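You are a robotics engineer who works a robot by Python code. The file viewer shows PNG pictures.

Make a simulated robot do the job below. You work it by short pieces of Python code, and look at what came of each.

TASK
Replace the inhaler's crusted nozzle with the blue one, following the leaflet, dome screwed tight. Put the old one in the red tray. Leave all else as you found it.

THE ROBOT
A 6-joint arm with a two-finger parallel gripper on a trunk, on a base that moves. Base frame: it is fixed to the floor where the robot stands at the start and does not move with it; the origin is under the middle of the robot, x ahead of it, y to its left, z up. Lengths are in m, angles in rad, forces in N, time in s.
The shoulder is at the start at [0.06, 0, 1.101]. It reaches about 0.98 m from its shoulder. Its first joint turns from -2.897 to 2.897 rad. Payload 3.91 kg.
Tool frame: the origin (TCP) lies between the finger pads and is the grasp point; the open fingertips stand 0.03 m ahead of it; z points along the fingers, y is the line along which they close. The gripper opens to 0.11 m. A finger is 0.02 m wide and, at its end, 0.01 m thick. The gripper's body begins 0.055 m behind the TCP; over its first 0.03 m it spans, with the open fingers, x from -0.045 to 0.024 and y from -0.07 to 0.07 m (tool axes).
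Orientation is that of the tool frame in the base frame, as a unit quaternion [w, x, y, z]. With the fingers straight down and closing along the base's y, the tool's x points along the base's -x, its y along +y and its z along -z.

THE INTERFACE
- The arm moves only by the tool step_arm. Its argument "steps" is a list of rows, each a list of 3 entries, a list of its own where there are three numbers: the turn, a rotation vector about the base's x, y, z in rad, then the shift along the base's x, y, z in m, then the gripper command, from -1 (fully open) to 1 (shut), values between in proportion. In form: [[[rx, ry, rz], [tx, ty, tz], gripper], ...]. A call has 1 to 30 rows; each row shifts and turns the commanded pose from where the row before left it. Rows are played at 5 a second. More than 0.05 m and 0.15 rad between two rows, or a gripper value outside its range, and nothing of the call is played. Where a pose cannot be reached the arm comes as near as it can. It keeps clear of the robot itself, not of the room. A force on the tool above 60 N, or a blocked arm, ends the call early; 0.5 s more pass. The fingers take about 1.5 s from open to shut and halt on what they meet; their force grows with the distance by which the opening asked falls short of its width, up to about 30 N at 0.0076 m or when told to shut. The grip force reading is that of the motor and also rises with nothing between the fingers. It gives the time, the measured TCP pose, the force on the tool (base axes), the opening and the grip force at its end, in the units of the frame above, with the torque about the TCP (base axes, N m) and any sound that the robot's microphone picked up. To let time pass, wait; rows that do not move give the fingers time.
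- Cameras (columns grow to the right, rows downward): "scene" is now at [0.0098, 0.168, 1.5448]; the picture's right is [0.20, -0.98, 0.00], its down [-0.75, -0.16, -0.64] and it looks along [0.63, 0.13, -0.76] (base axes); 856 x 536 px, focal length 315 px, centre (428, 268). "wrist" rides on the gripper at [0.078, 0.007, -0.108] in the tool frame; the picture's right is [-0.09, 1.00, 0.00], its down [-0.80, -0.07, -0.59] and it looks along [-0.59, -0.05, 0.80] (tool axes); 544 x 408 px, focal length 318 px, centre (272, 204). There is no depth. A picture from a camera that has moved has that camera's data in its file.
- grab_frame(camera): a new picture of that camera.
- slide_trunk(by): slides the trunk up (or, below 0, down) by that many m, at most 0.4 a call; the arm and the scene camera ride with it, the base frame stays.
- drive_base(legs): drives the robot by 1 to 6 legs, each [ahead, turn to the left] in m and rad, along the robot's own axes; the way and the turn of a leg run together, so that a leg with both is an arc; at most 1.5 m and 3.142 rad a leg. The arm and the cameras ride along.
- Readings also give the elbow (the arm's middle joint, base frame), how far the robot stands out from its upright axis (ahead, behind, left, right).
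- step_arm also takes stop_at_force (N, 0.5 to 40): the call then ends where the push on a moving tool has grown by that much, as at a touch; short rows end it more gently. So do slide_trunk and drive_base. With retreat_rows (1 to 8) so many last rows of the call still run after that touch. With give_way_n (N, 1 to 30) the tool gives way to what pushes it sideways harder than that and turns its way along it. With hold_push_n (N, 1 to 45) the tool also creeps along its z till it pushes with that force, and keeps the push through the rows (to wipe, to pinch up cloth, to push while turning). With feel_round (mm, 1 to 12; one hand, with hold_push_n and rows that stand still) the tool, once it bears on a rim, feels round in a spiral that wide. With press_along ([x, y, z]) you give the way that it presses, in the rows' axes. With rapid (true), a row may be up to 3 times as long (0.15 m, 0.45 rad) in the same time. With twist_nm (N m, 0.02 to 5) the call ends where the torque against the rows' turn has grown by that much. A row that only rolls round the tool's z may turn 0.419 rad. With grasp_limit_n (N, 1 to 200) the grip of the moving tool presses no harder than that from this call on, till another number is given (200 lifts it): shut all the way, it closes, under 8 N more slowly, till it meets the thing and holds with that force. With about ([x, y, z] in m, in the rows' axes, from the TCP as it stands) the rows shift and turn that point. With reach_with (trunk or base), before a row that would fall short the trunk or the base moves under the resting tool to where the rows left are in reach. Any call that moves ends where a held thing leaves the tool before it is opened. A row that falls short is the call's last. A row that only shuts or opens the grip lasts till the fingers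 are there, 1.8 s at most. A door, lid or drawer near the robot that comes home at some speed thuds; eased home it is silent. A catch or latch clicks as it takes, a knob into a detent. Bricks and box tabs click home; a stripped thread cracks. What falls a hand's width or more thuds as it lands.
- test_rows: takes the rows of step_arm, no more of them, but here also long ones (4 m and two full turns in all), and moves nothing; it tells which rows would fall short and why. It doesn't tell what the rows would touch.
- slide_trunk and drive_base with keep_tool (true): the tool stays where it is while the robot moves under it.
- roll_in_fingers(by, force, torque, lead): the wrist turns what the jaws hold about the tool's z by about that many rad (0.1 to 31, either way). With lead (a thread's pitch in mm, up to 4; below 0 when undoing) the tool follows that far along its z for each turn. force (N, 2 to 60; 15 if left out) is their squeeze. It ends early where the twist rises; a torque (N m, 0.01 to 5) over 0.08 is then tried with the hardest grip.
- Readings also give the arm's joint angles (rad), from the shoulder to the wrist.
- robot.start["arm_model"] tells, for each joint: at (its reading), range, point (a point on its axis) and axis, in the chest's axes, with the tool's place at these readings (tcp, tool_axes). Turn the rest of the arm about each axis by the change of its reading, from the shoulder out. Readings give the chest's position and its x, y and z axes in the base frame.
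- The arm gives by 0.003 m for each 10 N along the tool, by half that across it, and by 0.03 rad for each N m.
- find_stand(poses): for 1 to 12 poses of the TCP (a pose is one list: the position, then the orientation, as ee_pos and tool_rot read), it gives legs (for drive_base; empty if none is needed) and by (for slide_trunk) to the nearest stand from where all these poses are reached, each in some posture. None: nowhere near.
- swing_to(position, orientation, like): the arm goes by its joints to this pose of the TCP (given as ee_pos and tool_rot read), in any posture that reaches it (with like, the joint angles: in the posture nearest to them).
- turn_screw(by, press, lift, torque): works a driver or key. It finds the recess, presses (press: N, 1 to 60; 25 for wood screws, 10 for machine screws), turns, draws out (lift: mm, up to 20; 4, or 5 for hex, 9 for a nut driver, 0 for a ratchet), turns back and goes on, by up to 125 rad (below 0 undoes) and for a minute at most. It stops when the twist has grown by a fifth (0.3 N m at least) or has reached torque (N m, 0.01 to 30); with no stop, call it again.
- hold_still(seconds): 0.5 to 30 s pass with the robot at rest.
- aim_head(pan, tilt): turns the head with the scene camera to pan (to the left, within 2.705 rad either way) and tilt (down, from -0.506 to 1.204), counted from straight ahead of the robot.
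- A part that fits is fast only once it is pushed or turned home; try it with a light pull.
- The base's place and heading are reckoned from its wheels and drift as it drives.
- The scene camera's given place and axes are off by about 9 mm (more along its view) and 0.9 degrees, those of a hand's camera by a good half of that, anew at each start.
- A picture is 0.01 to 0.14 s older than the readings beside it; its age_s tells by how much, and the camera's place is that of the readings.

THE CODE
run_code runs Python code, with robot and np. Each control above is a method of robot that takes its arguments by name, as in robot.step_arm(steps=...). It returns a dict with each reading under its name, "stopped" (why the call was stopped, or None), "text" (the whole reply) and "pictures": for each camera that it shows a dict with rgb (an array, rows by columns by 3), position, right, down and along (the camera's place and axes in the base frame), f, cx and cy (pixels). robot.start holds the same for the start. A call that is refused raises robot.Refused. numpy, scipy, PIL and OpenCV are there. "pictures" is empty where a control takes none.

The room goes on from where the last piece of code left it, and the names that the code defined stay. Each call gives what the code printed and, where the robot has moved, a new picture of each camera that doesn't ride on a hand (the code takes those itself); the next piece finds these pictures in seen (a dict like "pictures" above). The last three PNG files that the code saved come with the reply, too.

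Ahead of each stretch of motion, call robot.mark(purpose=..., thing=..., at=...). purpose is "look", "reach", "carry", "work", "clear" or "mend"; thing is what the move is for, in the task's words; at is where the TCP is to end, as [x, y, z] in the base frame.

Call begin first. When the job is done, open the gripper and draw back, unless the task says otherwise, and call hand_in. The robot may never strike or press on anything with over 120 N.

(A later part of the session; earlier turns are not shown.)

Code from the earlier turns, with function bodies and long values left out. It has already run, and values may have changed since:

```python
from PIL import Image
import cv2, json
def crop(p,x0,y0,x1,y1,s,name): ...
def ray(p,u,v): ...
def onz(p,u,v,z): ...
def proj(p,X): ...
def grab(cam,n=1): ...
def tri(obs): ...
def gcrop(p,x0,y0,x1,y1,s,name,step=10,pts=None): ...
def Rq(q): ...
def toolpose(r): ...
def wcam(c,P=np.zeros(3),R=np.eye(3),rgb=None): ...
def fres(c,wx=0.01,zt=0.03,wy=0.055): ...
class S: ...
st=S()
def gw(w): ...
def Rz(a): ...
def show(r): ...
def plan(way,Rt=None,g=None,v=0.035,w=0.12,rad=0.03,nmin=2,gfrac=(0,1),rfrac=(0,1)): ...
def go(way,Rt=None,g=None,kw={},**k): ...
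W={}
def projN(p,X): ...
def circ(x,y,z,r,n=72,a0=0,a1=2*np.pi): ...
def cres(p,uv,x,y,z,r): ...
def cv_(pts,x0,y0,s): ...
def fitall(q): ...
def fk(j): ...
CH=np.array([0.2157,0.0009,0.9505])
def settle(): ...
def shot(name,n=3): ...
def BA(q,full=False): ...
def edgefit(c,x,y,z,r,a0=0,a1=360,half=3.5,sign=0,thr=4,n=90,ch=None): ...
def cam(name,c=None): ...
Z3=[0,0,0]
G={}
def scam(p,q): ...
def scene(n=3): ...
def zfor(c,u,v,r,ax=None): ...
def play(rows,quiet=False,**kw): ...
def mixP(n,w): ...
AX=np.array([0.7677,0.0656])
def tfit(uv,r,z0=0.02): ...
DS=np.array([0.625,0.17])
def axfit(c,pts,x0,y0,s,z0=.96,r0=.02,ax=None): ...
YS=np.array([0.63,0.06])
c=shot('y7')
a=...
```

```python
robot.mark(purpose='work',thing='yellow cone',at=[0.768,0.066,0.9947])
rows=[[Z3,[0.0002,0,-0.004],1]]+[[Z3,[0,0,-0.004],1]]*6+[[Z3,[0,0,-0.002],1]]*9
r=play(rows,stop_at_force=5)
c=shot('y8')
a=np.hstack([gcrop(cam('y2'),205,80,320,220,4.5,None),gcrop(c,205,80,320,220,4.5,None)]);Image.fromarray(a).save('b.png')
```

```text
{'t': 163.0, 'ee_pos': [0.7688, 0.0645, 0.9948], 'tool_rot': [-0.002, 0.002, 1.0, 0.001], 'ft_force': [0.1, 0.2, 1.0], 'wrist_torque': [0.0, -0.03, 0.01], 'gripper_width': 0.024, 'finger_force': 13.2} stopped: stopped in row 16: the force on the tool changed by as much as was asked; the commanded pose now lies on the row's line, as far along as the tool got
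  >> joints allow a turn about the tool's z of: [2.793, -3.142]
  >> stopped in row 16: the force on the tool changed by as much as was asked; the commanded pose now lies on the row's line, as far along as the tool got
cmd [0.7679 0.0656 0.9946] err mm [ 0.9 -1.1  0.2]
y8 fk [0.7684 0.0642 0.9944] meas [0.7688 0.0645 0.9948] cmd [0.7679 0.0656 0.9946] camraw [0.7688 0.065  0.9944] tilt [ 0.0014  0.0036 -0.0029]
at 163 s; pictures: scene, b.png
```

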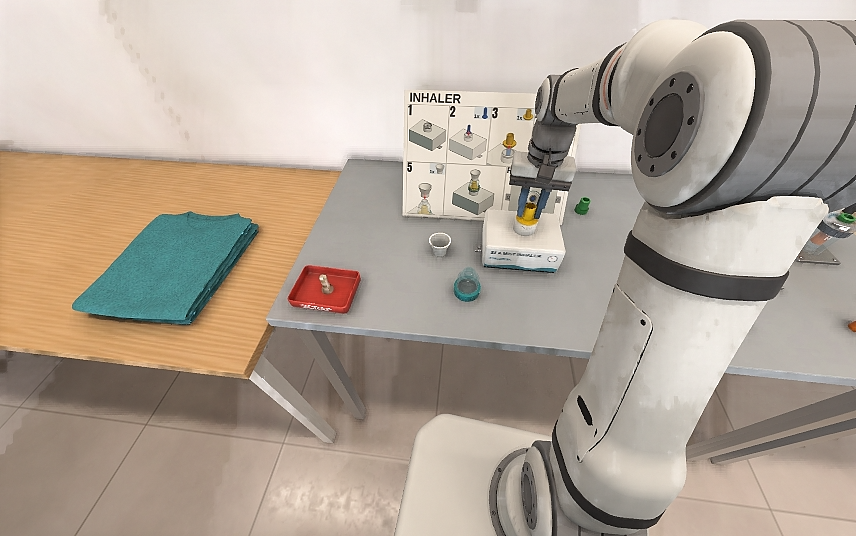

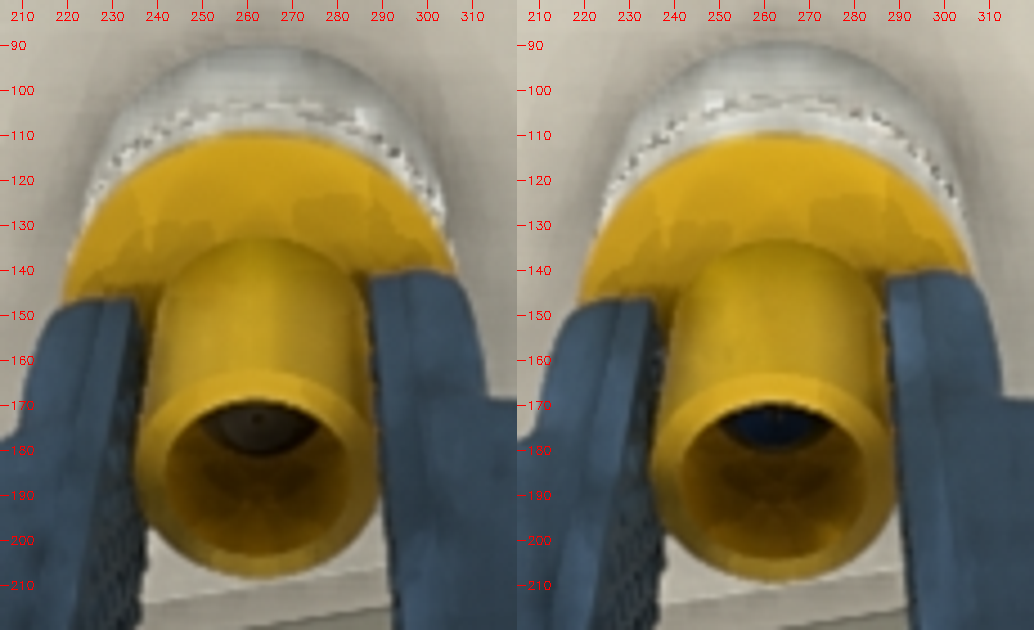

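```python
robot.mark(purpose='clear',thing='yellow cone',at=[0.768,0.066,1.028])
play([[Z3,[-0.0005,0.0003,0],1],[Z3,Z3,gw(0.05)]],quiet=True)
go([[*AX,1.028]],v=0.016)
c=shot('y9')
a=np.hstack([gcrop(cam('y1'),215,65,310,185,5,None),gcrop(c,215,65,310,185,5,None)]);Image.fromarray(a).save('a.png')
robot.mark(purpose='reach',thing='dome',at=list(G['dome_table']))
go([[0.745,0.082,1.042],[*DS,1.02],[*DS,0.8828]],rad=0.05,g=gw(0.076),gfrac=(0,0.4))
c=shot('e1')
a=np.hstack([gcrop(cam('d10'),190,90,335,250,3.6,None),gcrop(c,190,90,335,250,3.6,None)]);Image.fromarray(a).save('b.png')
def shift(n1,n2,box):
    x0,y0,x1,y1=box
    a=cv2.cvtColor(W[n1]['rgb'],cv2.COLOR_RGB2GRAY).astype(np.float32)[y0:y1,x0:x1];b=cv2.cvtColor(W[n2]['rgb'],cv2.COLOR_RGB2GRAY).astype(np.float32)[y0:y1,x0:x1]
    M=np.eye(2,3,dtype=np.float32);cc,M=cv2.findTransformECC(a,b,M,cv2.MOTION_TRANSLATION);return M[:,2].round(2),round(cc,3)
print(shift('d10','e1',(205,95,320,165)))
```

```text
{'t': 165.0, 'ee_pos': [0.7689, 0.0637, 1.0271], 'tool_rot': [-0.002, 0.002, 1.0, 0.001], 'ft_force': [0.2, -0.1, 0.1], 'wrist_torque': [-0.01, 0.0, -0.01], 'gripper_width': 0.0501, 'finger_force': 0.0} stopped: None
  >> joints allow a turn about the tool's z of: [2.793, -3.142]
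cmd [0.7677 0.0656 1.028 ] err mm [ 1.2 -1.9 -0.9]
y9 fk [0.7674 0.0636 1.0272] meas [0.7689 0.0637 1.0271] cmd [0.7677 0.0656 1.028 ] camraw [0.7688 0.065  1.0273] tilt [ 0.0012  0.0056 -0.0037]
{'t': 167.9, 'ee_pos': [0.6245, 0.1685, 0.881], 'tool_rot': [-0.001, 0.001, 1.0, 0.0], 'ft_force': [-0.3, -0.1, 0.4], 'wrist_torque': [0.02, 0.01, 0.01], 'gripper_width': 0.0756, 'finger_force': 0.0} stopped: None
  >> joints allow a turn about the tool's z of: [2.443, -3.316]
cmd [0.625  0.17   0.8828] err mm [-0.5 -1.5 -1.8]
e1 fk [0.6246 0.1694 0.8821] meas [0.6245 0.1685 0.881 ] cmd [0.625  0.17   0.8828] camraw [0.6252 0.171  0.8822] tilt [-0.0006  0.0012 -0.004 ]
(array([ 1.08, -0.05], dtype=float32), 0.993)
at 168 s; pictures: scene, a.png, b.png
```

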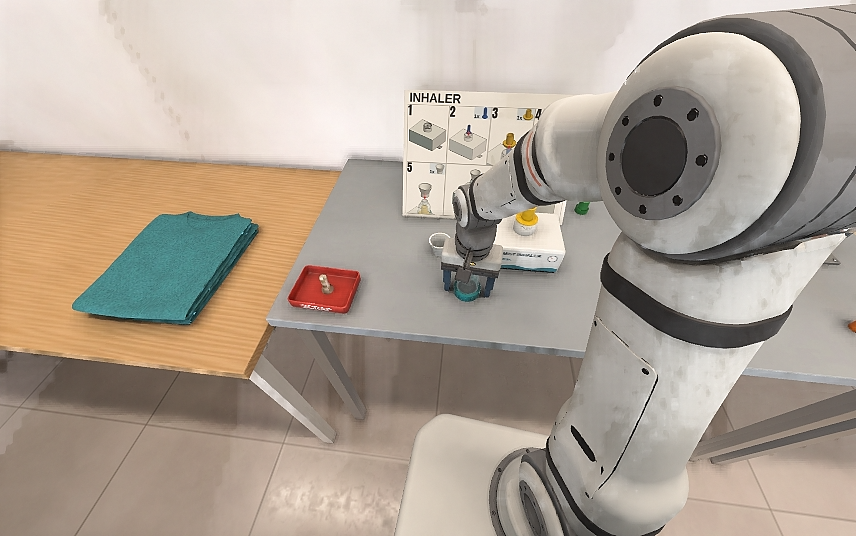

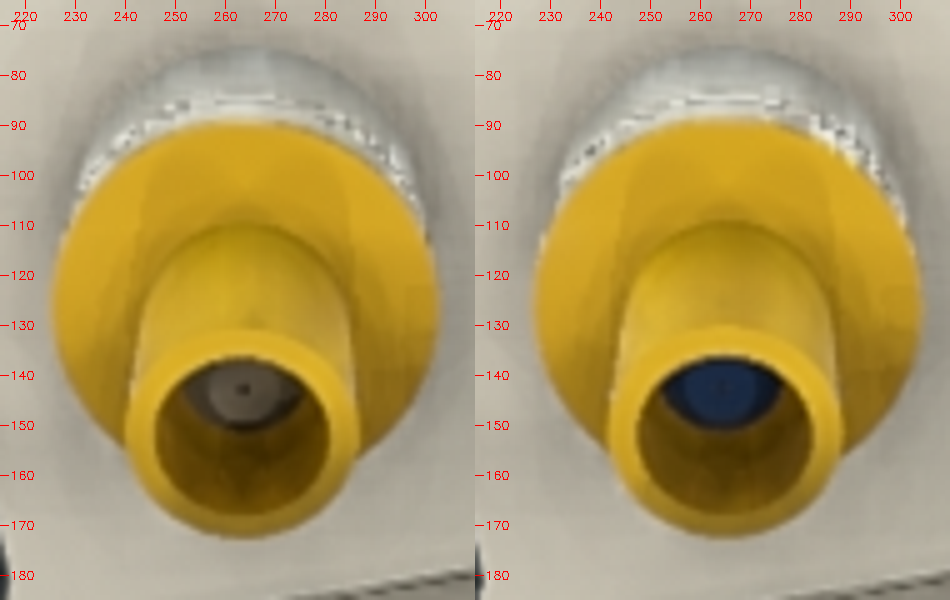

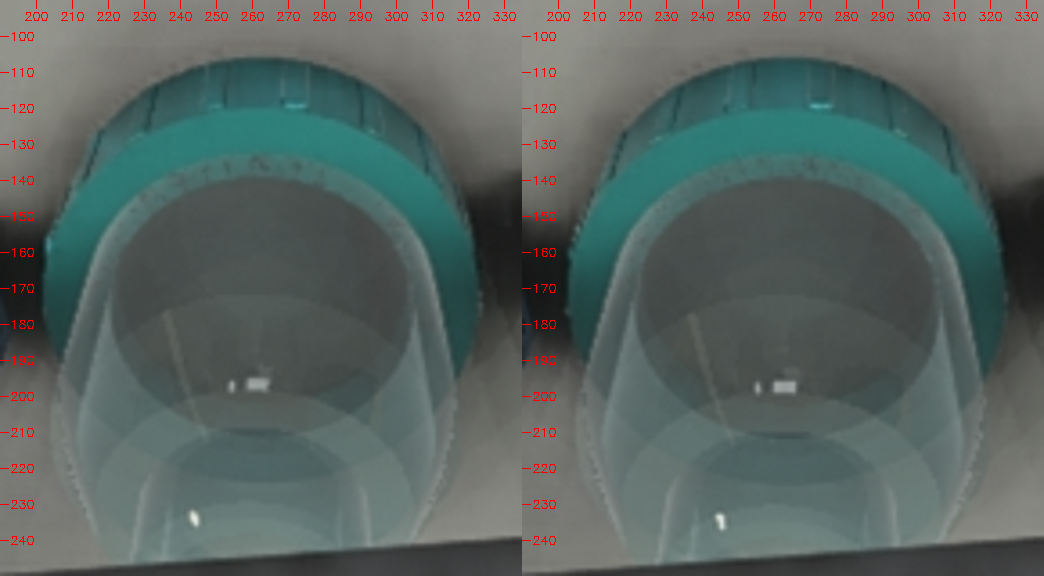

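```python
r=play([[Z3,[0,0.0004,0],gw(0.066)],[Z3,Z3,1]],grasp_limit_n=25)
robot.mark(purpose='carry',thing='dome',at=[0.768,0.066,0.988])
go([[st.P[0],st.P[1],1.01],[0.735,0.09,1.055],[*AX,1.055],[*AX,1.036]],Rt=[0,0,2.78],rad=0.05,w=0.148,rfrac=(0.04,0.97))
c=shot('e2')
pts=projN(c,circ(*AX,0.9579,0.0236,48))
a=np.hstack([gcrop(cam('d7'),190,60,335,230,3.6,None),gcrop(c,190,60,335,230,3.6,None,pts=pts)]);Image.fromarray(a).save('b.png')
print(shift('d7','e2',(235,70,295,102)),shift('d7','e2',(215,108,310,135)),st.r['joint angles'])
```

```text
{'t': 169.0, 'ee_pos': [0.6247, 0.1686, 0.8813], 'tool_rot': [-0.001, 0.001, 1.0, 0.0], 'ft_force': [-0.2, 1.0, -0.5], 'wrist_torque': [-0.03, -0.01, 0.01], 'gripper_width': 0.0563, 'finger_force': 23.0} stopped: None
  >> joints allow a turn about the tool's z of: [2.443, -3.316]
cmd [0.625  0.1704 0.8828] err mm [-0.3 -1.8 -1.5]
{'t': 174.0, 'ee_pos': [0.7686, 0.0656, 1.0363], 'tool_rot': [-0.001, 0.983, -0.183, 0.002], 'ft_force': [-0.7, -0.2, -0.1], 'wrist_torque': [-0.01, 0.03, 0.02], 'gripper_width': 0.0561, 'finger_force': 22.9} stopped: None
  >> joints allow a turn about the tool's z of: [5.585, -0.349]
cmd [0.7677 0.0656 1.036 ] err mm [0.9 0.  0.3]
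e2 fk [0.768  0.0642 1.0359] meas [0.7686 0.0656 1.0363] cmd [0.7677 0.0656 1.036 ] camraw [0.7678 0.0654 1.0361] tilt [ 0.0035 -0.0052 -0.006 ]
(array([ 1.19, -0.2 ], dtype=float32), 0.905) (array([0.12, 0.22], dtype=float32), 0.992) [-0.127, 0.246, 0.0, 1.667, 0.003, 1.223, -2.648]
at 174 s; pictures: scene, b.png
```

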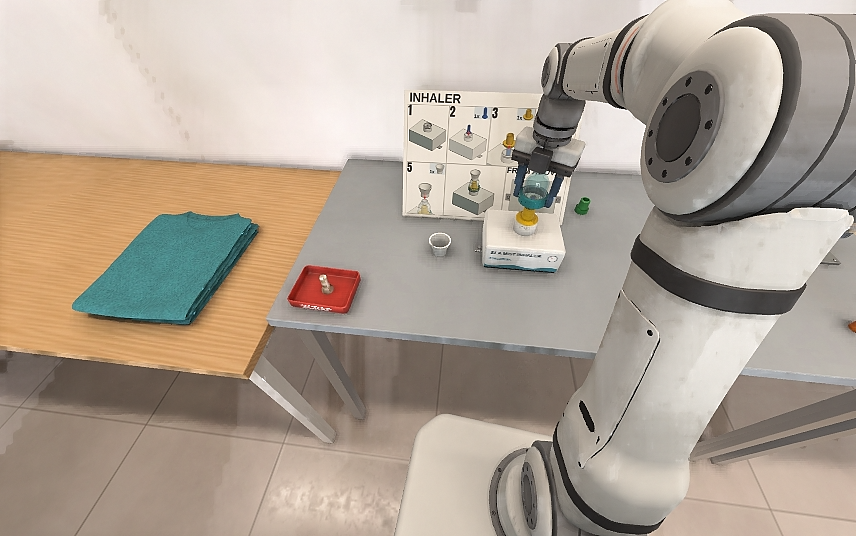

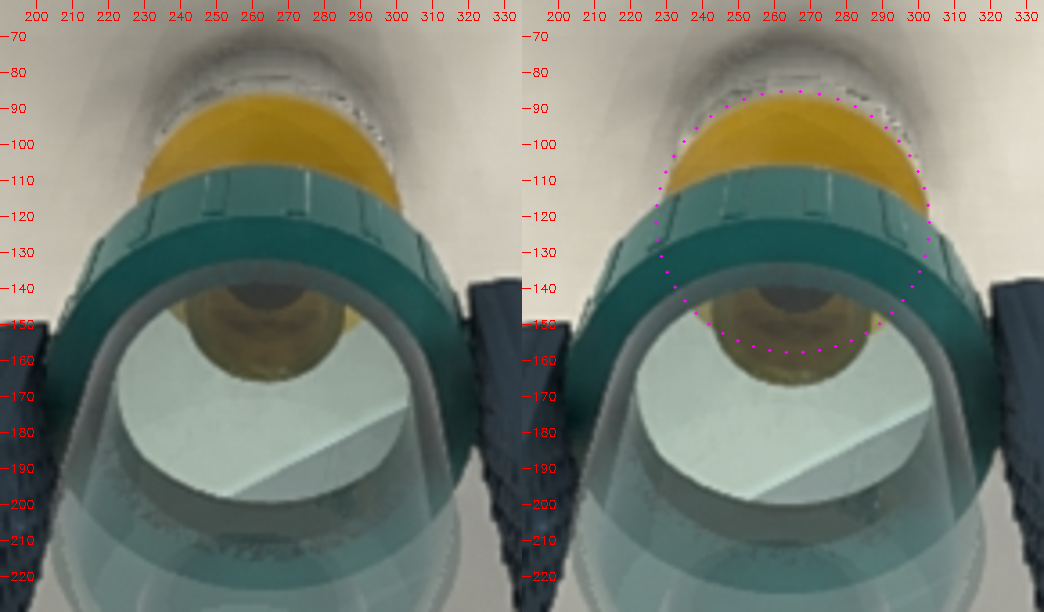

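```python
robot.mark(purpose='work',thing='dome',at=[0.768,0.066,0.981])
rows=[[Z3,[0.0001,-0.0002,-0.004],1]]+[[Z3,[0,0,-0.004],1]]*8+[[Z3,[0,0,-0.0015],1]]*13
r=play(rows,stop_at_force=4)
c=shot('e3')
a=np.hstack([gcrop(cam('d6'),190,80,335,250,3.6,None),gcrop(c,190,80,335,250,3.6,None)]);Image.fromarray(a).save('b.png')
```

```text
{'t': 178.6, 'ee_pos': [0.7676, 0.0641, 0.9841], 'tool_rot': [-0.001, 0.983, -0.183, 0.002], 'ft_force': [-1.2, 0.3, 1.4], 'wrist_torque': [-0.07, 0.05, -0.02], 'gripper_width': 0.0561, 'finger_force': 22.9} stopped: stopped in row 21: the force on the tool changed by as much as was asked; the commanded pose now lies on the row's line, as far along as the tool got
  >> joints allow a turn about the tool's z of: [5.585, -0.349]
  >> stopped in row 21: the force on the tool changed by as much as was asked; the commanded pose now lies on the row's line, as far along as the tool got
cmd [0.7678 0.0654 0.9851] err mm [-0.2 -1.3 -1. ]
e3 fk [0.7678 0.064  0.986 ] meas [0.7676 0.0641 0.9841] cmd [0.7678 0.0654 0.9851] camraw [0.7682 0.0656 0.9864] tilt [ 0.0024 -0.0044 -0.0059]
at 179 s; pictures: scene, b.png
```

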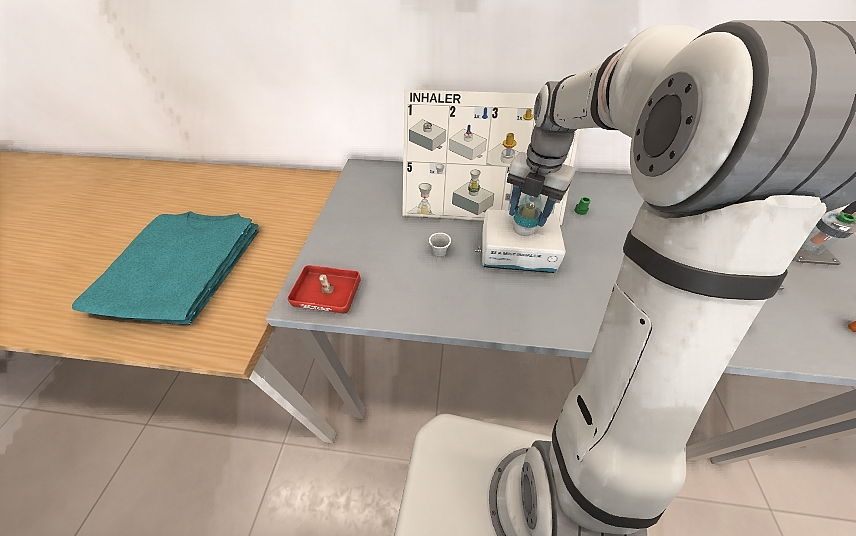

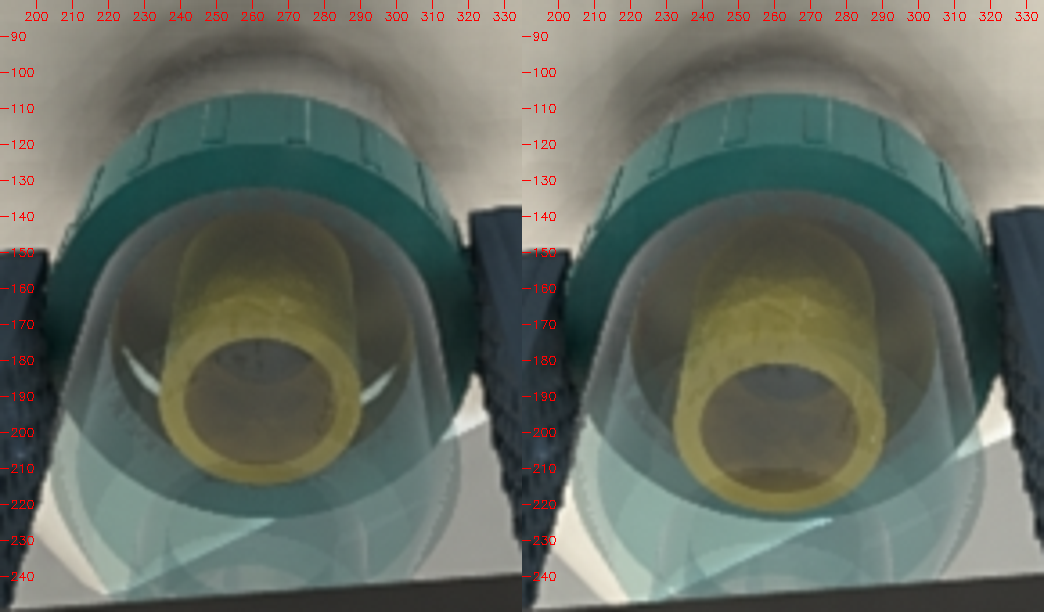

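```python
st.P[2]=0.9856
turned=0
def screw(ang,pitch=0.002,step=0.148,pre=0.0,twist=0.3,tail=2):
    global turned
    n=int(np.ceil(abs(ang)/step-1e-9));a=ang/n
    rows=[[[0,0,-a],[0,0,-pitch*a/2/np.pi-(pre/2 if i<2 else 0)],1] for i in range(n)]+[[Z3,Z3,1]]*tail
    j0=st.r['joint angles'][6]
    r=play(rows,twist_nm=twist)
    turned+=r['joint angles'][6]-j0
    print('turned',round(turned,3),'fk z',(fk(r['joint angles'])[0]+CH).round(4),r['joint angles'])
    return r
r=screw(2.78,pre=0.001)
c=shot('e4')
gcrop(c,190,80,335,250,5,'b.png');
```

```text
{'t': 182.9, 'ee_pos': [0.7684, 0.0634, 0.9844], 'tool_rot': [-0.001, 0.0, 1.0, -0.002], 'ft_force': [-3.3, -0.4, 0.3], 'wrist_torque': [0.03, -0.02, 0.06], 'gripper_width': 0.0561, 'finger_force': 23.1} stopped: None
  >> mean force: [-3.27, -0.31, 0.44]
  >> joints allow a turn about the tool's z of: [2.793, -3.142]
cmd [0.7678 0.0654 0.9837] err mm [ 0.6 -2.   0.7]
turned 2.781 fk z [0.7671 0.0651 0.9843] [-0.131, 0.288, 0.0, 1.754, -0.003, 1.105, 0.133]
e4 fk [0.7671 0.0651 0.9843] meas [0.7684 0.0634 0.9844] cmd [0.7678 0.0654 0.9837] camraw [0.767  0.0651 0.9848] tilt [-0.0034  0.005  -0.0006]
at 183 s; pictures: scene, b.png
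```

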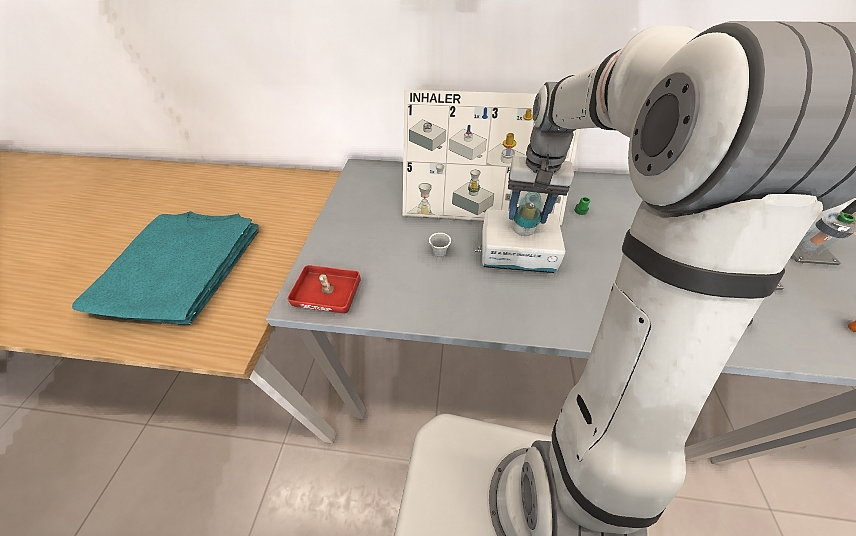

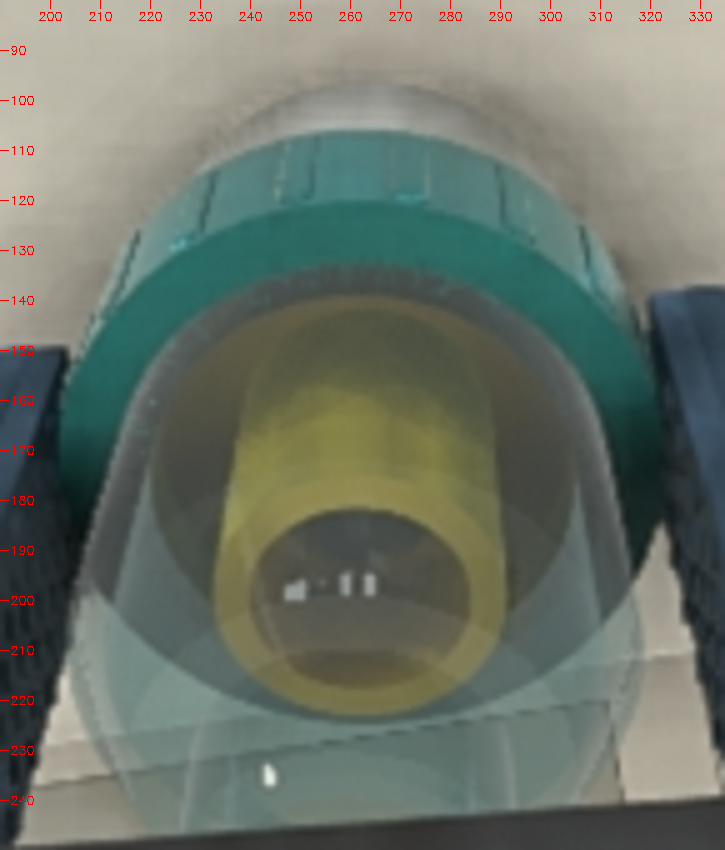

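```python
n=18;a=2.65/n
rows=[[[0,0,-a],[-0.0002 if i<2 else 0,0,-0.002*a/2/np.pi-(0.0004 if i<2 else 0)],1] for i in range(n)]+[[Z3,Z3,1]]*2
j0=st.r['joint angles'][6]
r=play(rows,twist_nm=0.3); turned+=r['joint angles'][6]-j0; print(turned,r['joint angles'])
c=shot('e5')
gcrop(c,190,80,335,250,5,'b.png');
```

```text
{'t': 187.0, 'ee_pos': [0.7668, 0.064, 0.9832], 'tool_rot': [-0.002, 0.971, 0.241, 0.002], 'ft_force': [3.1, 0.6, -0.4], 'wrist_torque': [0.0, 0.01, 0.07], 'gripper_width': 0.0561, 'finger_force': 22.9} stopped: None
  >> mean force: [2.75, 0.68, 0.98]
  >> joints allow a turn about the tool's z of: [0.175, -5.76]
cmd [0.7674 0.0654 0.9821] err mm [-0.6 -1.4  1.1]
5.428 [-0.127, 0.284, 0.0, 1.759, 0.005, 1.094, 2.78]
e5 fk [0.7676 0.0645 0.9845] meas [0.7668 0.064  0.9832] cmd [0.7674 0.0654 0.9821] camraw [0.768  0.0645 0.9838] tilt [ 0.005  -0.004  -0.0053]
at 187 s; pictures: scene, b.png
```

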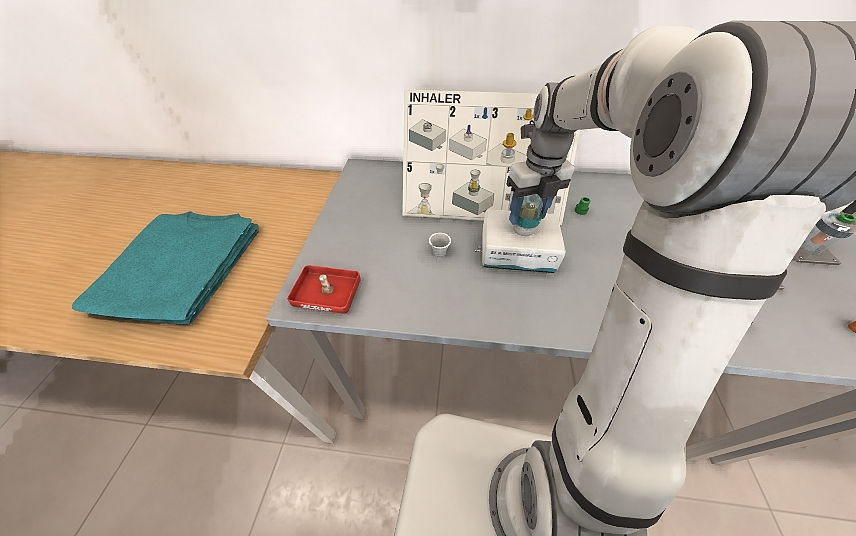

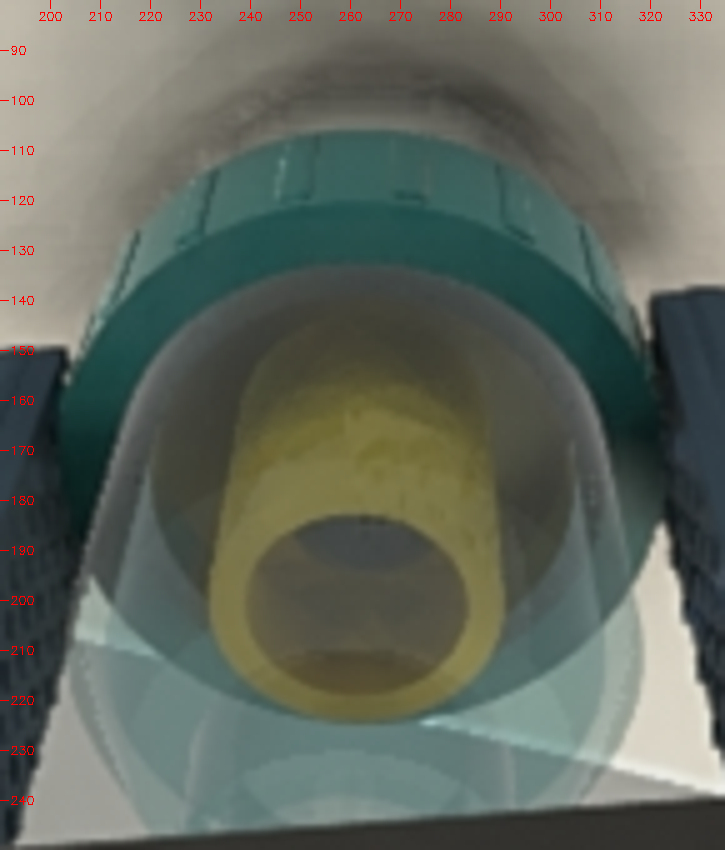

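```python
st.P[2]=0.9833
def regrip(back,dxy=(0,0),dz=0.0,force=23):
    n=int(np.ceil(back/0.41))
    play([[Z3,Z3,gw(0.067)]],quiet=True)
    rows=[[[0,0,back/n],Z3,gw(0.067)]]*n+[[Z3,[dxy[0],dxy[1],dz],gw(0.067)],[Z3,Z3,1]]
    return play(rows,grasp_limit_n=force)
r=regrip(5.236,dxy=(0.0002,0.0))
r=screw(4.4,tail=0); r=screw(0.836)
c=shot('e6')
gcrop(c,190,80,335,250,5,'b.png');
```

```text
{'t': 191.8, 'ee_pos': [0.7665, 0.0644, 0.9826], 'tool_rot': [-0.002, 0.962, -0.273, -0.001], 'ft_force': [-0.3, -0.2, 0.6], 'wrist_torque': [0.01, -0.02, -0.02], 'gripper_width': 0.056, 'finger_force': 20.6} stopped: None
  >> joints allow a turn about the tool's z of: [5.411, -0.524]
cmd [0.7676 0.0654 0.9833] err mm [-1.1 -1.  -0.7]
{'t': 198.2, 'ee_pos': [0.767, 0.0643, 0.9819], 'tool_rot': [0.0, 0.788, 0.615, -0.001], 'ft_force': [-2.0, -0.5, 0.1], 'wrist_torque': [0.03, -0.01, 0.02], 'gripper_width': 0.056, 'finger_force': 20.3} stopped: None
  >> joints allow a turn about the tool's z of: [1.047, -4.887]
cmd [0.7676 0.0654 0.9819] err mm [-0.6 -1.1  0. ]
turned 9.833 fk z [0.7674 0.0642 0.9825] [-0.129, 0.288, 0.0, 1.759, -0.002, 1.096, 1.946]
{'t': 199.8, 'ee_pos': [0.7667, 0.0645, 0.9816], 'tool_rot': [0.0, 0.97, 0.243, -0.002], 'ft_force': [-1.7, 0.3, -0.3], 'wrist_torque': [0.0, 0.01, -0.01], 'gripper_width': 0.056, 'finger_force': 20.5} stopped: None
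  >> mean force: [-1.86, -0.09, 0.27]
  >> joints allow a turn about the tool's z of: [0.175, -5.76]
cmd [0.7676 0.0654 0.9816] err mm [-0.9 -0.9 -0. ]
turned 10.666 fk z [0.7666 0.0644 0.9818] [-0.129, 0.288, 0.0, 1.761, 0.0, 1.096, 2.779]
e6 fk [0.7666 0.0644 0.9818] meas [0.7667 0.0645 0.9816] cmd [0.7676 0.0654 0.9816] camraw [0.7676 0.0647 0.9818] tilt [-0.0004  0.0033 -0.    ]
at 200 s; pictures: scene, b.png
```

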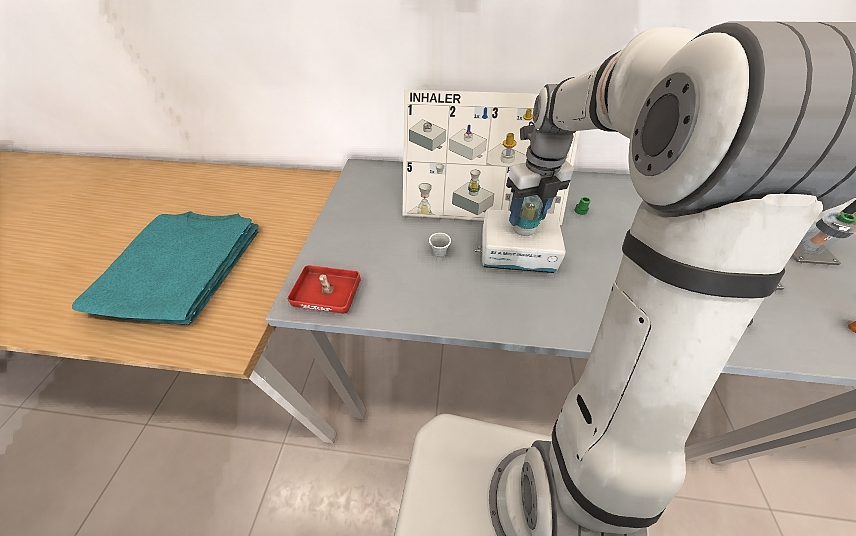

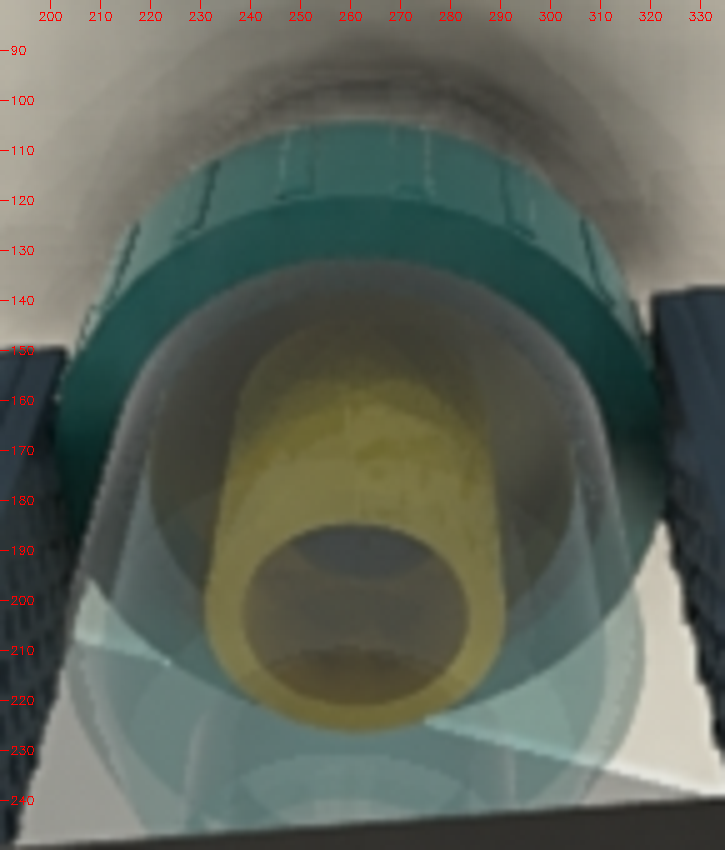

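```python
r=regrip(5.236,dxy=(-0.0001,0.0))
r=screw(4.4,tail=0)
if not r['stopped']: r=screw(0.836)
c=shot('e7')
gcrop(c,190,80,335,250,5,'b.png');
```

```text
{'t': 204.4, 'ee_pos': [0.7675, 0.0643, 0.9838], 'tool_rot': [-0.001, 0.962, -0.272, 0.001], 'ft_force': [-1.0, 0.3, 0.4], 'wrist_torque': [0.01, 0.0, -0.01], 'gripper_width': 0.0559, 'finger_force': 20.8} stopped: None
  >> joints allow a turn about the tool's z of: [5.411, -0.524]
cmd [0.7675 0.0654 0.9816] err mm [-0.  -1.1  2.2]
{'t': 211.4, 'ee_pos': [0.7676, 0.0642, 0.9824], 'tool_rot': [-0.001, 0.787, 0.617, -0.002], 'ft_force': [-2.1, -0.2, -4.6], 'wrist_torque': [-0.03, 0.03, -0.02], 'gripper_width': 0.056, 'finger_force': 20.2} stopped: None
  >> joints allow a turn about the tool's z of: [1.047, -4.887]
cmd [0.7675 0.0654 0.9802] err mm [ 0.1 -1.2  2.2]
turned 15.071 fk z [0.7665 0.0645 0.9825] [-0.129, 0.288, 0.0, 1.759, 0.0, 1.1, 1.944]
{'t': 213.1, 'ee_pos': [0.7675, 0.0641, 0.9822], 'tool_rot': [-0.002, 0.97, 0.244, -0.001], 'ft_force': [-0.1, 1.6, -7.3], 'wrist_torque': [-0.08, -0.02, 0.02], 'gripper_width': 0.056, 'finger_force': 20.1} stopped: None
  >> mean force: [0.11, 0.38, -7.73]
  >> joints allow a turn about the tool's z of: [0.175, -5.76]
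cmd [0.7675 0.0654 0.98  ] err mm [-0.  -1.3  2.2]
turned 15.902 fk z [0.7663 0.0643 0.9821] [-0.127, 0.286, 0.0, 1.763, 0.005, 1.094, 2.775]
e7 fk [0.7663 0.0643 0.9821] meas [0.7675 0.0641 0.9822] cmd [0.7675 0.0654 0.98  ] camraw [0.7671 0.0641 0.9816] tilt [ 0.0042  0.0019 -0.0003]
at 213 s; pictures: scene, b.png
```

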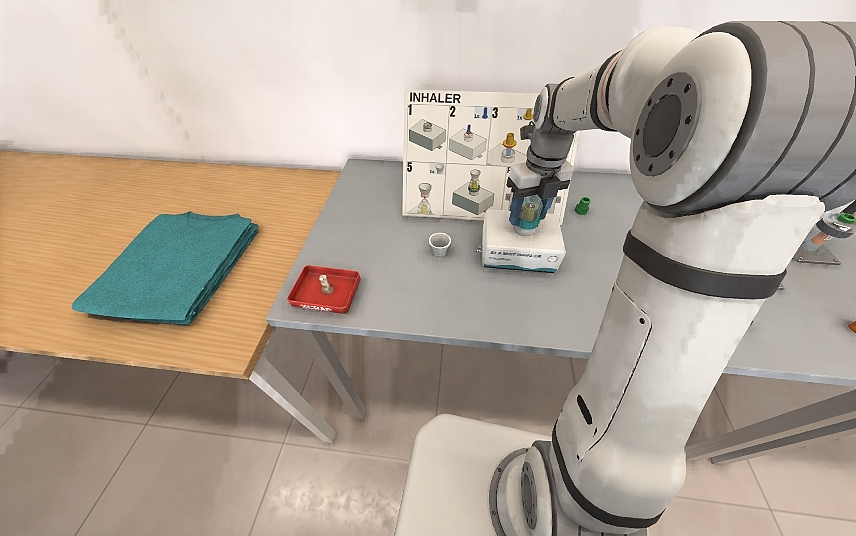

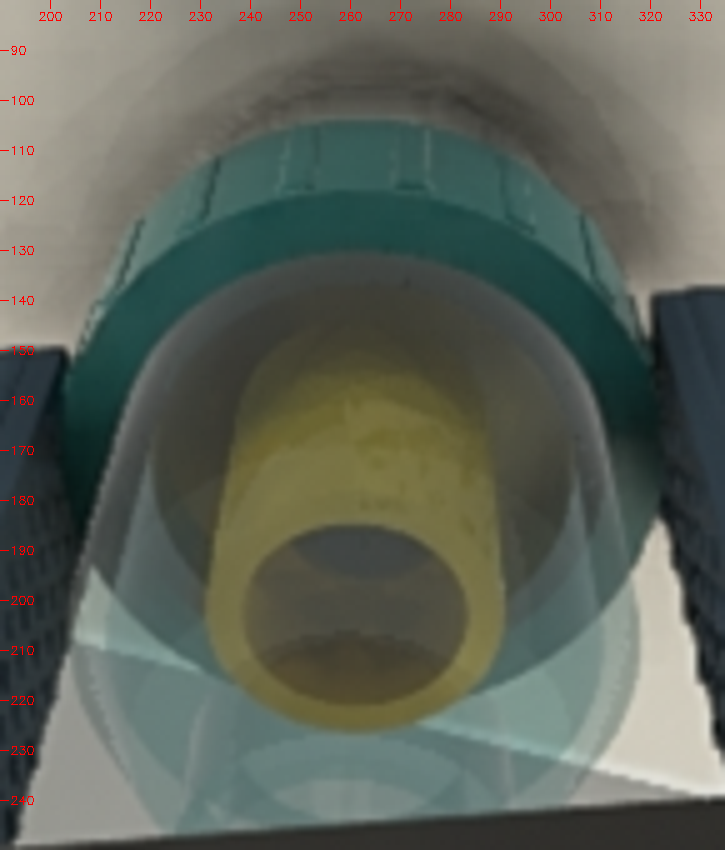

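```python
st.P[2]=0.9840
r=regrip(5.236,dxy=(0,0.0),dz=-0.002,force=200)
c=shot('e8')
r=screw(4.4,step=0.147,tail=0,twist=0.15)
c=shot('e9')
a=np.hstack([gcrop(cam('d3'),190,80,335,250,3.6,None),gcrop(c,190,80,335,250,3.6,None)]);Image.fromarray(a).save('b.png')
```

```text
{'t': 218.9, 'ee_pos': [0.7678, 0.0643, 0.9824], 'tool_rot': [-0.002, 0.962, -0.272, 0.0], 'ft_force': [-1.5, 0.0, 1.0], 'wrist_torque': [0.1, -0.05, -0.02], 'gripper_width': 0.0557, 'finger_force': 29.3} stopped: None
  >> joints allow a turn about the tool's z of: [5.411, -0.524]
cmd [0.7675 0.0654 0.982 ] err mm [ 0.3 -1.1  0.4]
e8 fk [0.7669 0.0639 0.9821] meas [0.7678 0.0643 0.9824] cmd [0.7675 0.0654 0.982 ] camraw [0.7674 0.0644 0.9822] tilt [ 0.002  -0.0014  0.0041]
{'t': 223.8, 'ee_pos': [0.7674, 0.0645, 0.9801], 'tool_rot': [-0.002, 0.217, 0.976, -0.001], 'ft_force': [-0.3, -1.0, 0.5], 'wrist_torque': [0.07, -0.01, -0.23], 'gripper_width': 0.056, 'finger_force': 30.2} stopped: stopped in row 22: the torque grew by the amount asked; the commanded pose is now the measured one
  >> joints allow a turn about the tool's z of: [2.443, -3.491]
  >> stopped in row 22: the torque grew by the amount asked; the commanded pose is now the measured one
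cmd [0.7675 0.0654 0.9806] err mm [-0.1 -0.9 -0.5]
turned 18.933 fk z [0.7675 0.0643 0.981 ] [-0.129, 0.291, 0.0, 1.759, -0.002, 1.096, 0.567]
e9 fk [0.7675 0.0643 0.981 ] meas [0.7674 0.0645 0.9801] cmd [0.7675 0.0654 0.9806] camraw [0.7696 0.065  0.9819] tilt [9.0000e-04 5.0000e-03 1.3769e+00]
at 224 s; pictures: scene, b.png
```

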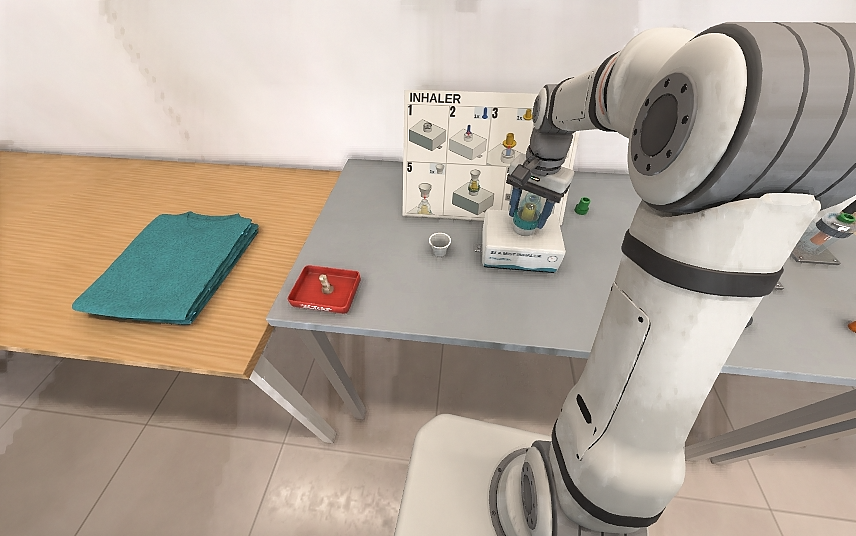

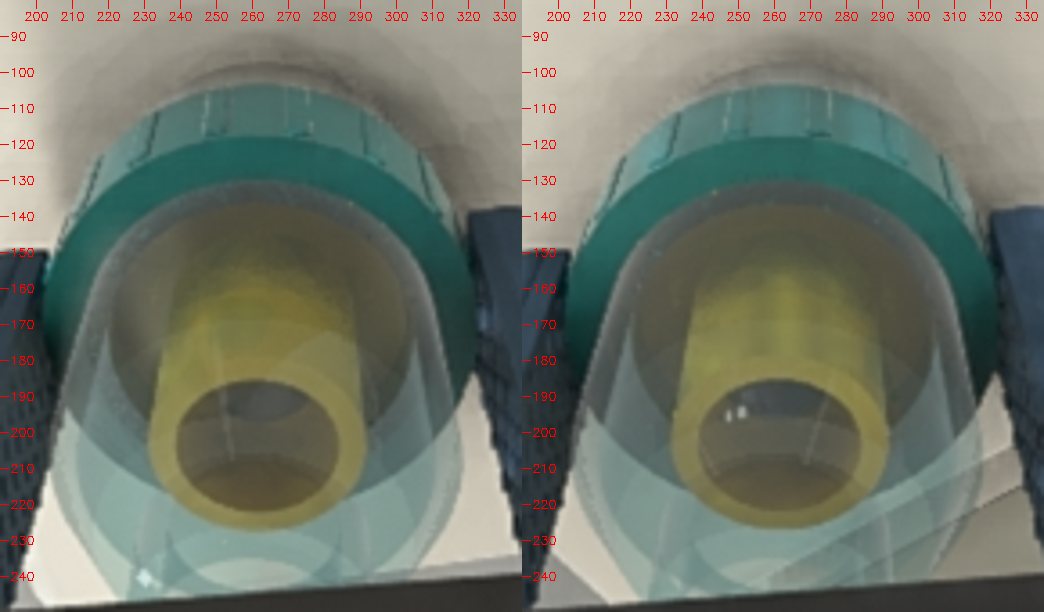

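```python
st.R=Rq(st.r['tool_rot']); st.P=np.array([0.7675,0.0652,0.9808])
log=[]
for i in range(5):
    j0=st.r['joint angles'][6]
    r=play([[[0,0,-0.015],Z3,1],[Z3,Z3,1],[Z3,Z3,1]],quiet=True)
    turned+=r['joint angles'][6]-j0
    print(i,round(turned,3),r['wrist_torque'],r['ft_force'],r['stopped'],[l for l in r['text'].split('\n') if 'heard' in l])
    if r['wrist_torque'][2]>0.4: break
```

```text
0 18.935 [0.01, 0.03, 0.27] [-0.4, -0.2, 0.1] None []
1 18.947 [0.27, -0.03, 0.28] [0.0, 0.2, 0.1] None []
2 18.961 [0.23, 0.03, 0.38] [-0.5, -0.1, 1.1] None []
3 18.975 [-0.21, 0.04, 0.28] [0.2, 0.6, 0.1] None []
4 18.987 [-0.27, -0.02, 0.27] [-0.6, -0.6, 0.3] None []
at 227 s; pictures: scene
```

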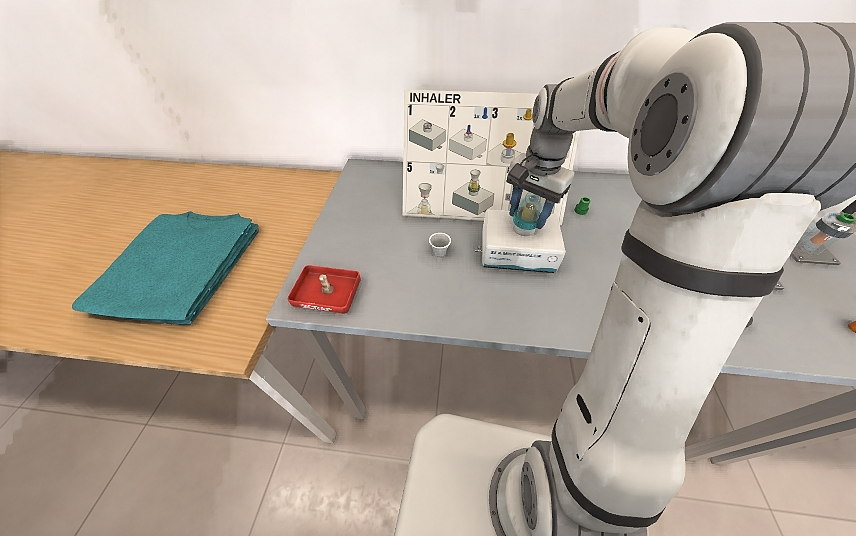

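```python
c=shot('e10')
a=np.vstack([gcrop(cam('e9'),200,90,325,150,8,None),gcrop(c,200,90,325,150,8,None)]);Image.fromarray(a).save('b.png')
print(shift('e9','e10',(225,100,300,128)))
```

```text
e10 fk [0.7674 0.0647 0.981 ] meas [0.7674 0.0645 0.9801] cmd [0.7675 0.0652 0.9808] camraw [0.7684 0.0652 0.9815] tilt [ 0.0003 -0.0001  0.0206]
(array([-0.32,  0.44], dtype=float32), 0.94)
at 227 s; pictures: b.png
```

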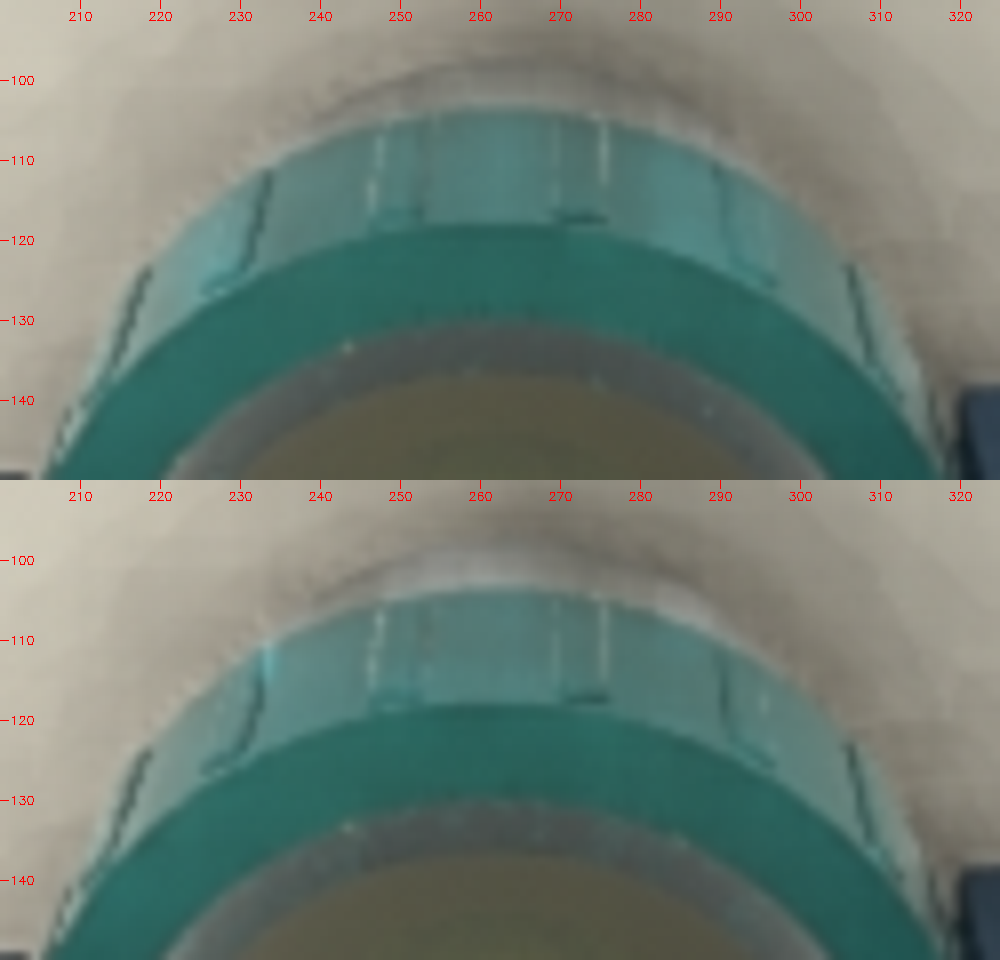

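```python
for i in range(4):
    j0=st.r['joint angles'][6]
    r=play([[[0,0,-0.02],Z3,1]]*4+[[Z3,Z3,1]],quiet=True,twist_nm=0.35)
    turned+=r['joint angles'][6]-j0
    print(i,round(turned,3),r['wrist_torque'],r['ft_force'],r['stopped'],[l for l in r['text'].split('\n') if 'heard' in l])
    if r['wrist_torque'][2]>0.55 or r['stopped']: break
c=shot('e11')
a=np.vstack([gcrop(cam('e9'),200,90,325,150,8,None),gcrop(c,200,90,325,150,8,None)]);Image.fromarray(a).save('b.png')
```

```text
0 19.064 [0.0, 0.02, 0.57] [-0.9, -1.0, 0.7] None []
e11 fk [0.7678 0.0647 0.9814] meas [0.7675 0.0644 0.98  ] cmd [0.7675 0.0652 0.9808] camraw [0.7684 0.0654 0.9818] tilt [ 0.0001 -0.0011  0.0236]
at 228 s; pictures: scene, b.png
```

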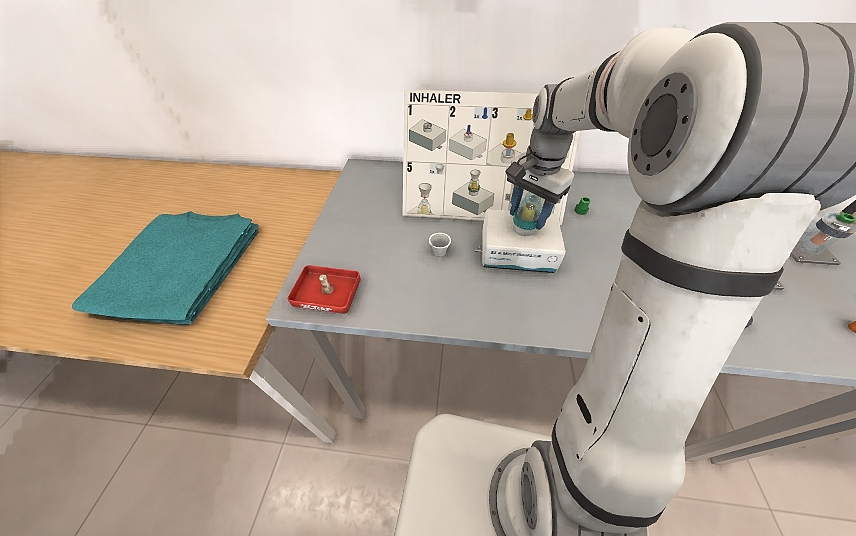

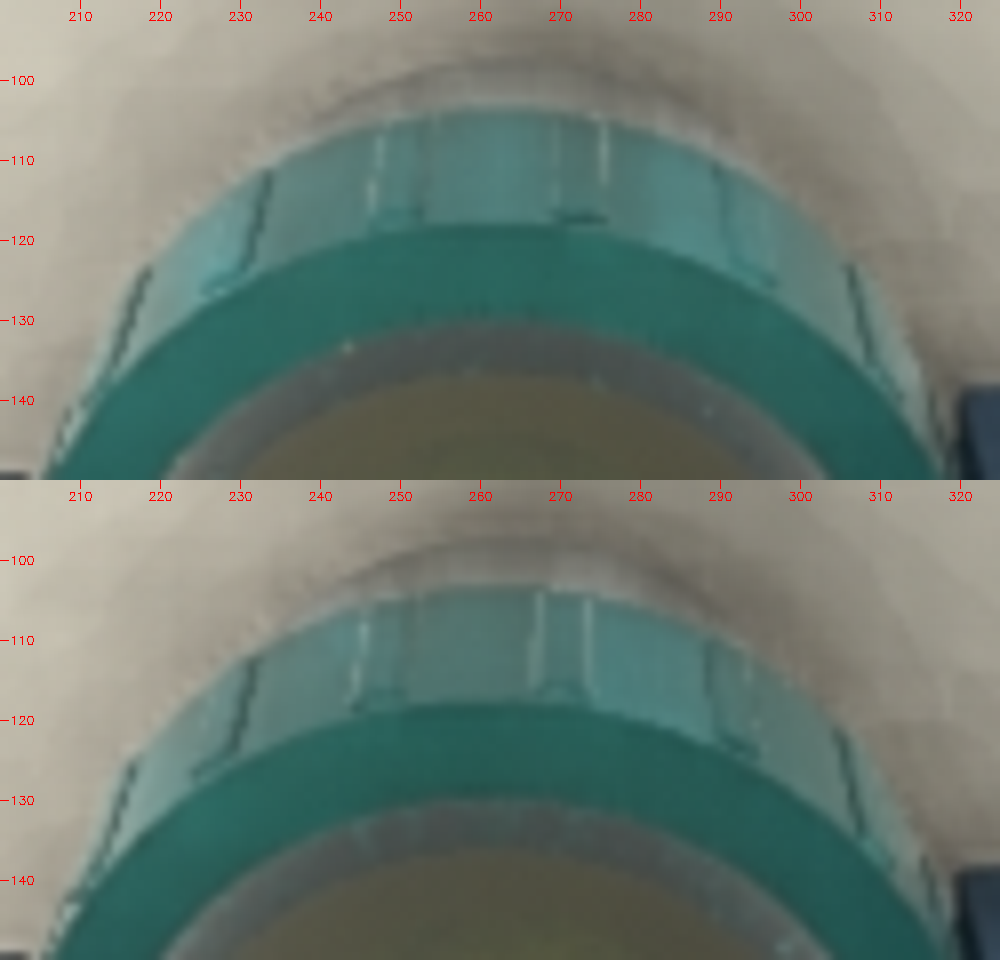

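```python
j0=st.r['joint angles'][6]
r=play([[[0,0,-0.012],Z3,1]]*4+[[Z3,Z3,1]]*2,twist_nm=0.3)
turned+=r['joint angles'][6]-j0; print(turned,r['joint angles'][6]-j0)
c=shot('e12')
a=np.vstack([gcrop(cam('e11'),200,90,325,150,8,None),gcrop(c,200,90,325,150,8,None)]);Image.fromarray(a).save('b.png')
```

```text
{'t': 229.6, 'ee_pos': [0.7677, 0.0643, 0.98], 'tool_rot': [-0.002, 0.303, 0.953, -0.001], 'ft_force': [-0.5, 0.3, 0.6], 'wrist_torque': [0.01, 0.01, 0.4], 'gripper_width': 0.0556, 'finger_force': 28.4} stopped: None
  >> mean force: [0.26, -0.23, 0.34]
  >> joints allow a turn about the tool's z of: [2.094, -3.665]
cmd [0.7675 0.0652 0.9808] err mm [ 0.2 -0.9 -0.8]
19.111 0.04700000000000004
e12 fk [0.7678 0.0647 0.9814] meas [0.7677 0.0643 0.98  ] cmd [0.7675 0.0652 0.9808] camraw [0.7694 0.0647 0.981 ] tilt [-0.0001 -0.0011  0.0246]
at 230 s; pictures: scene, b.png
```

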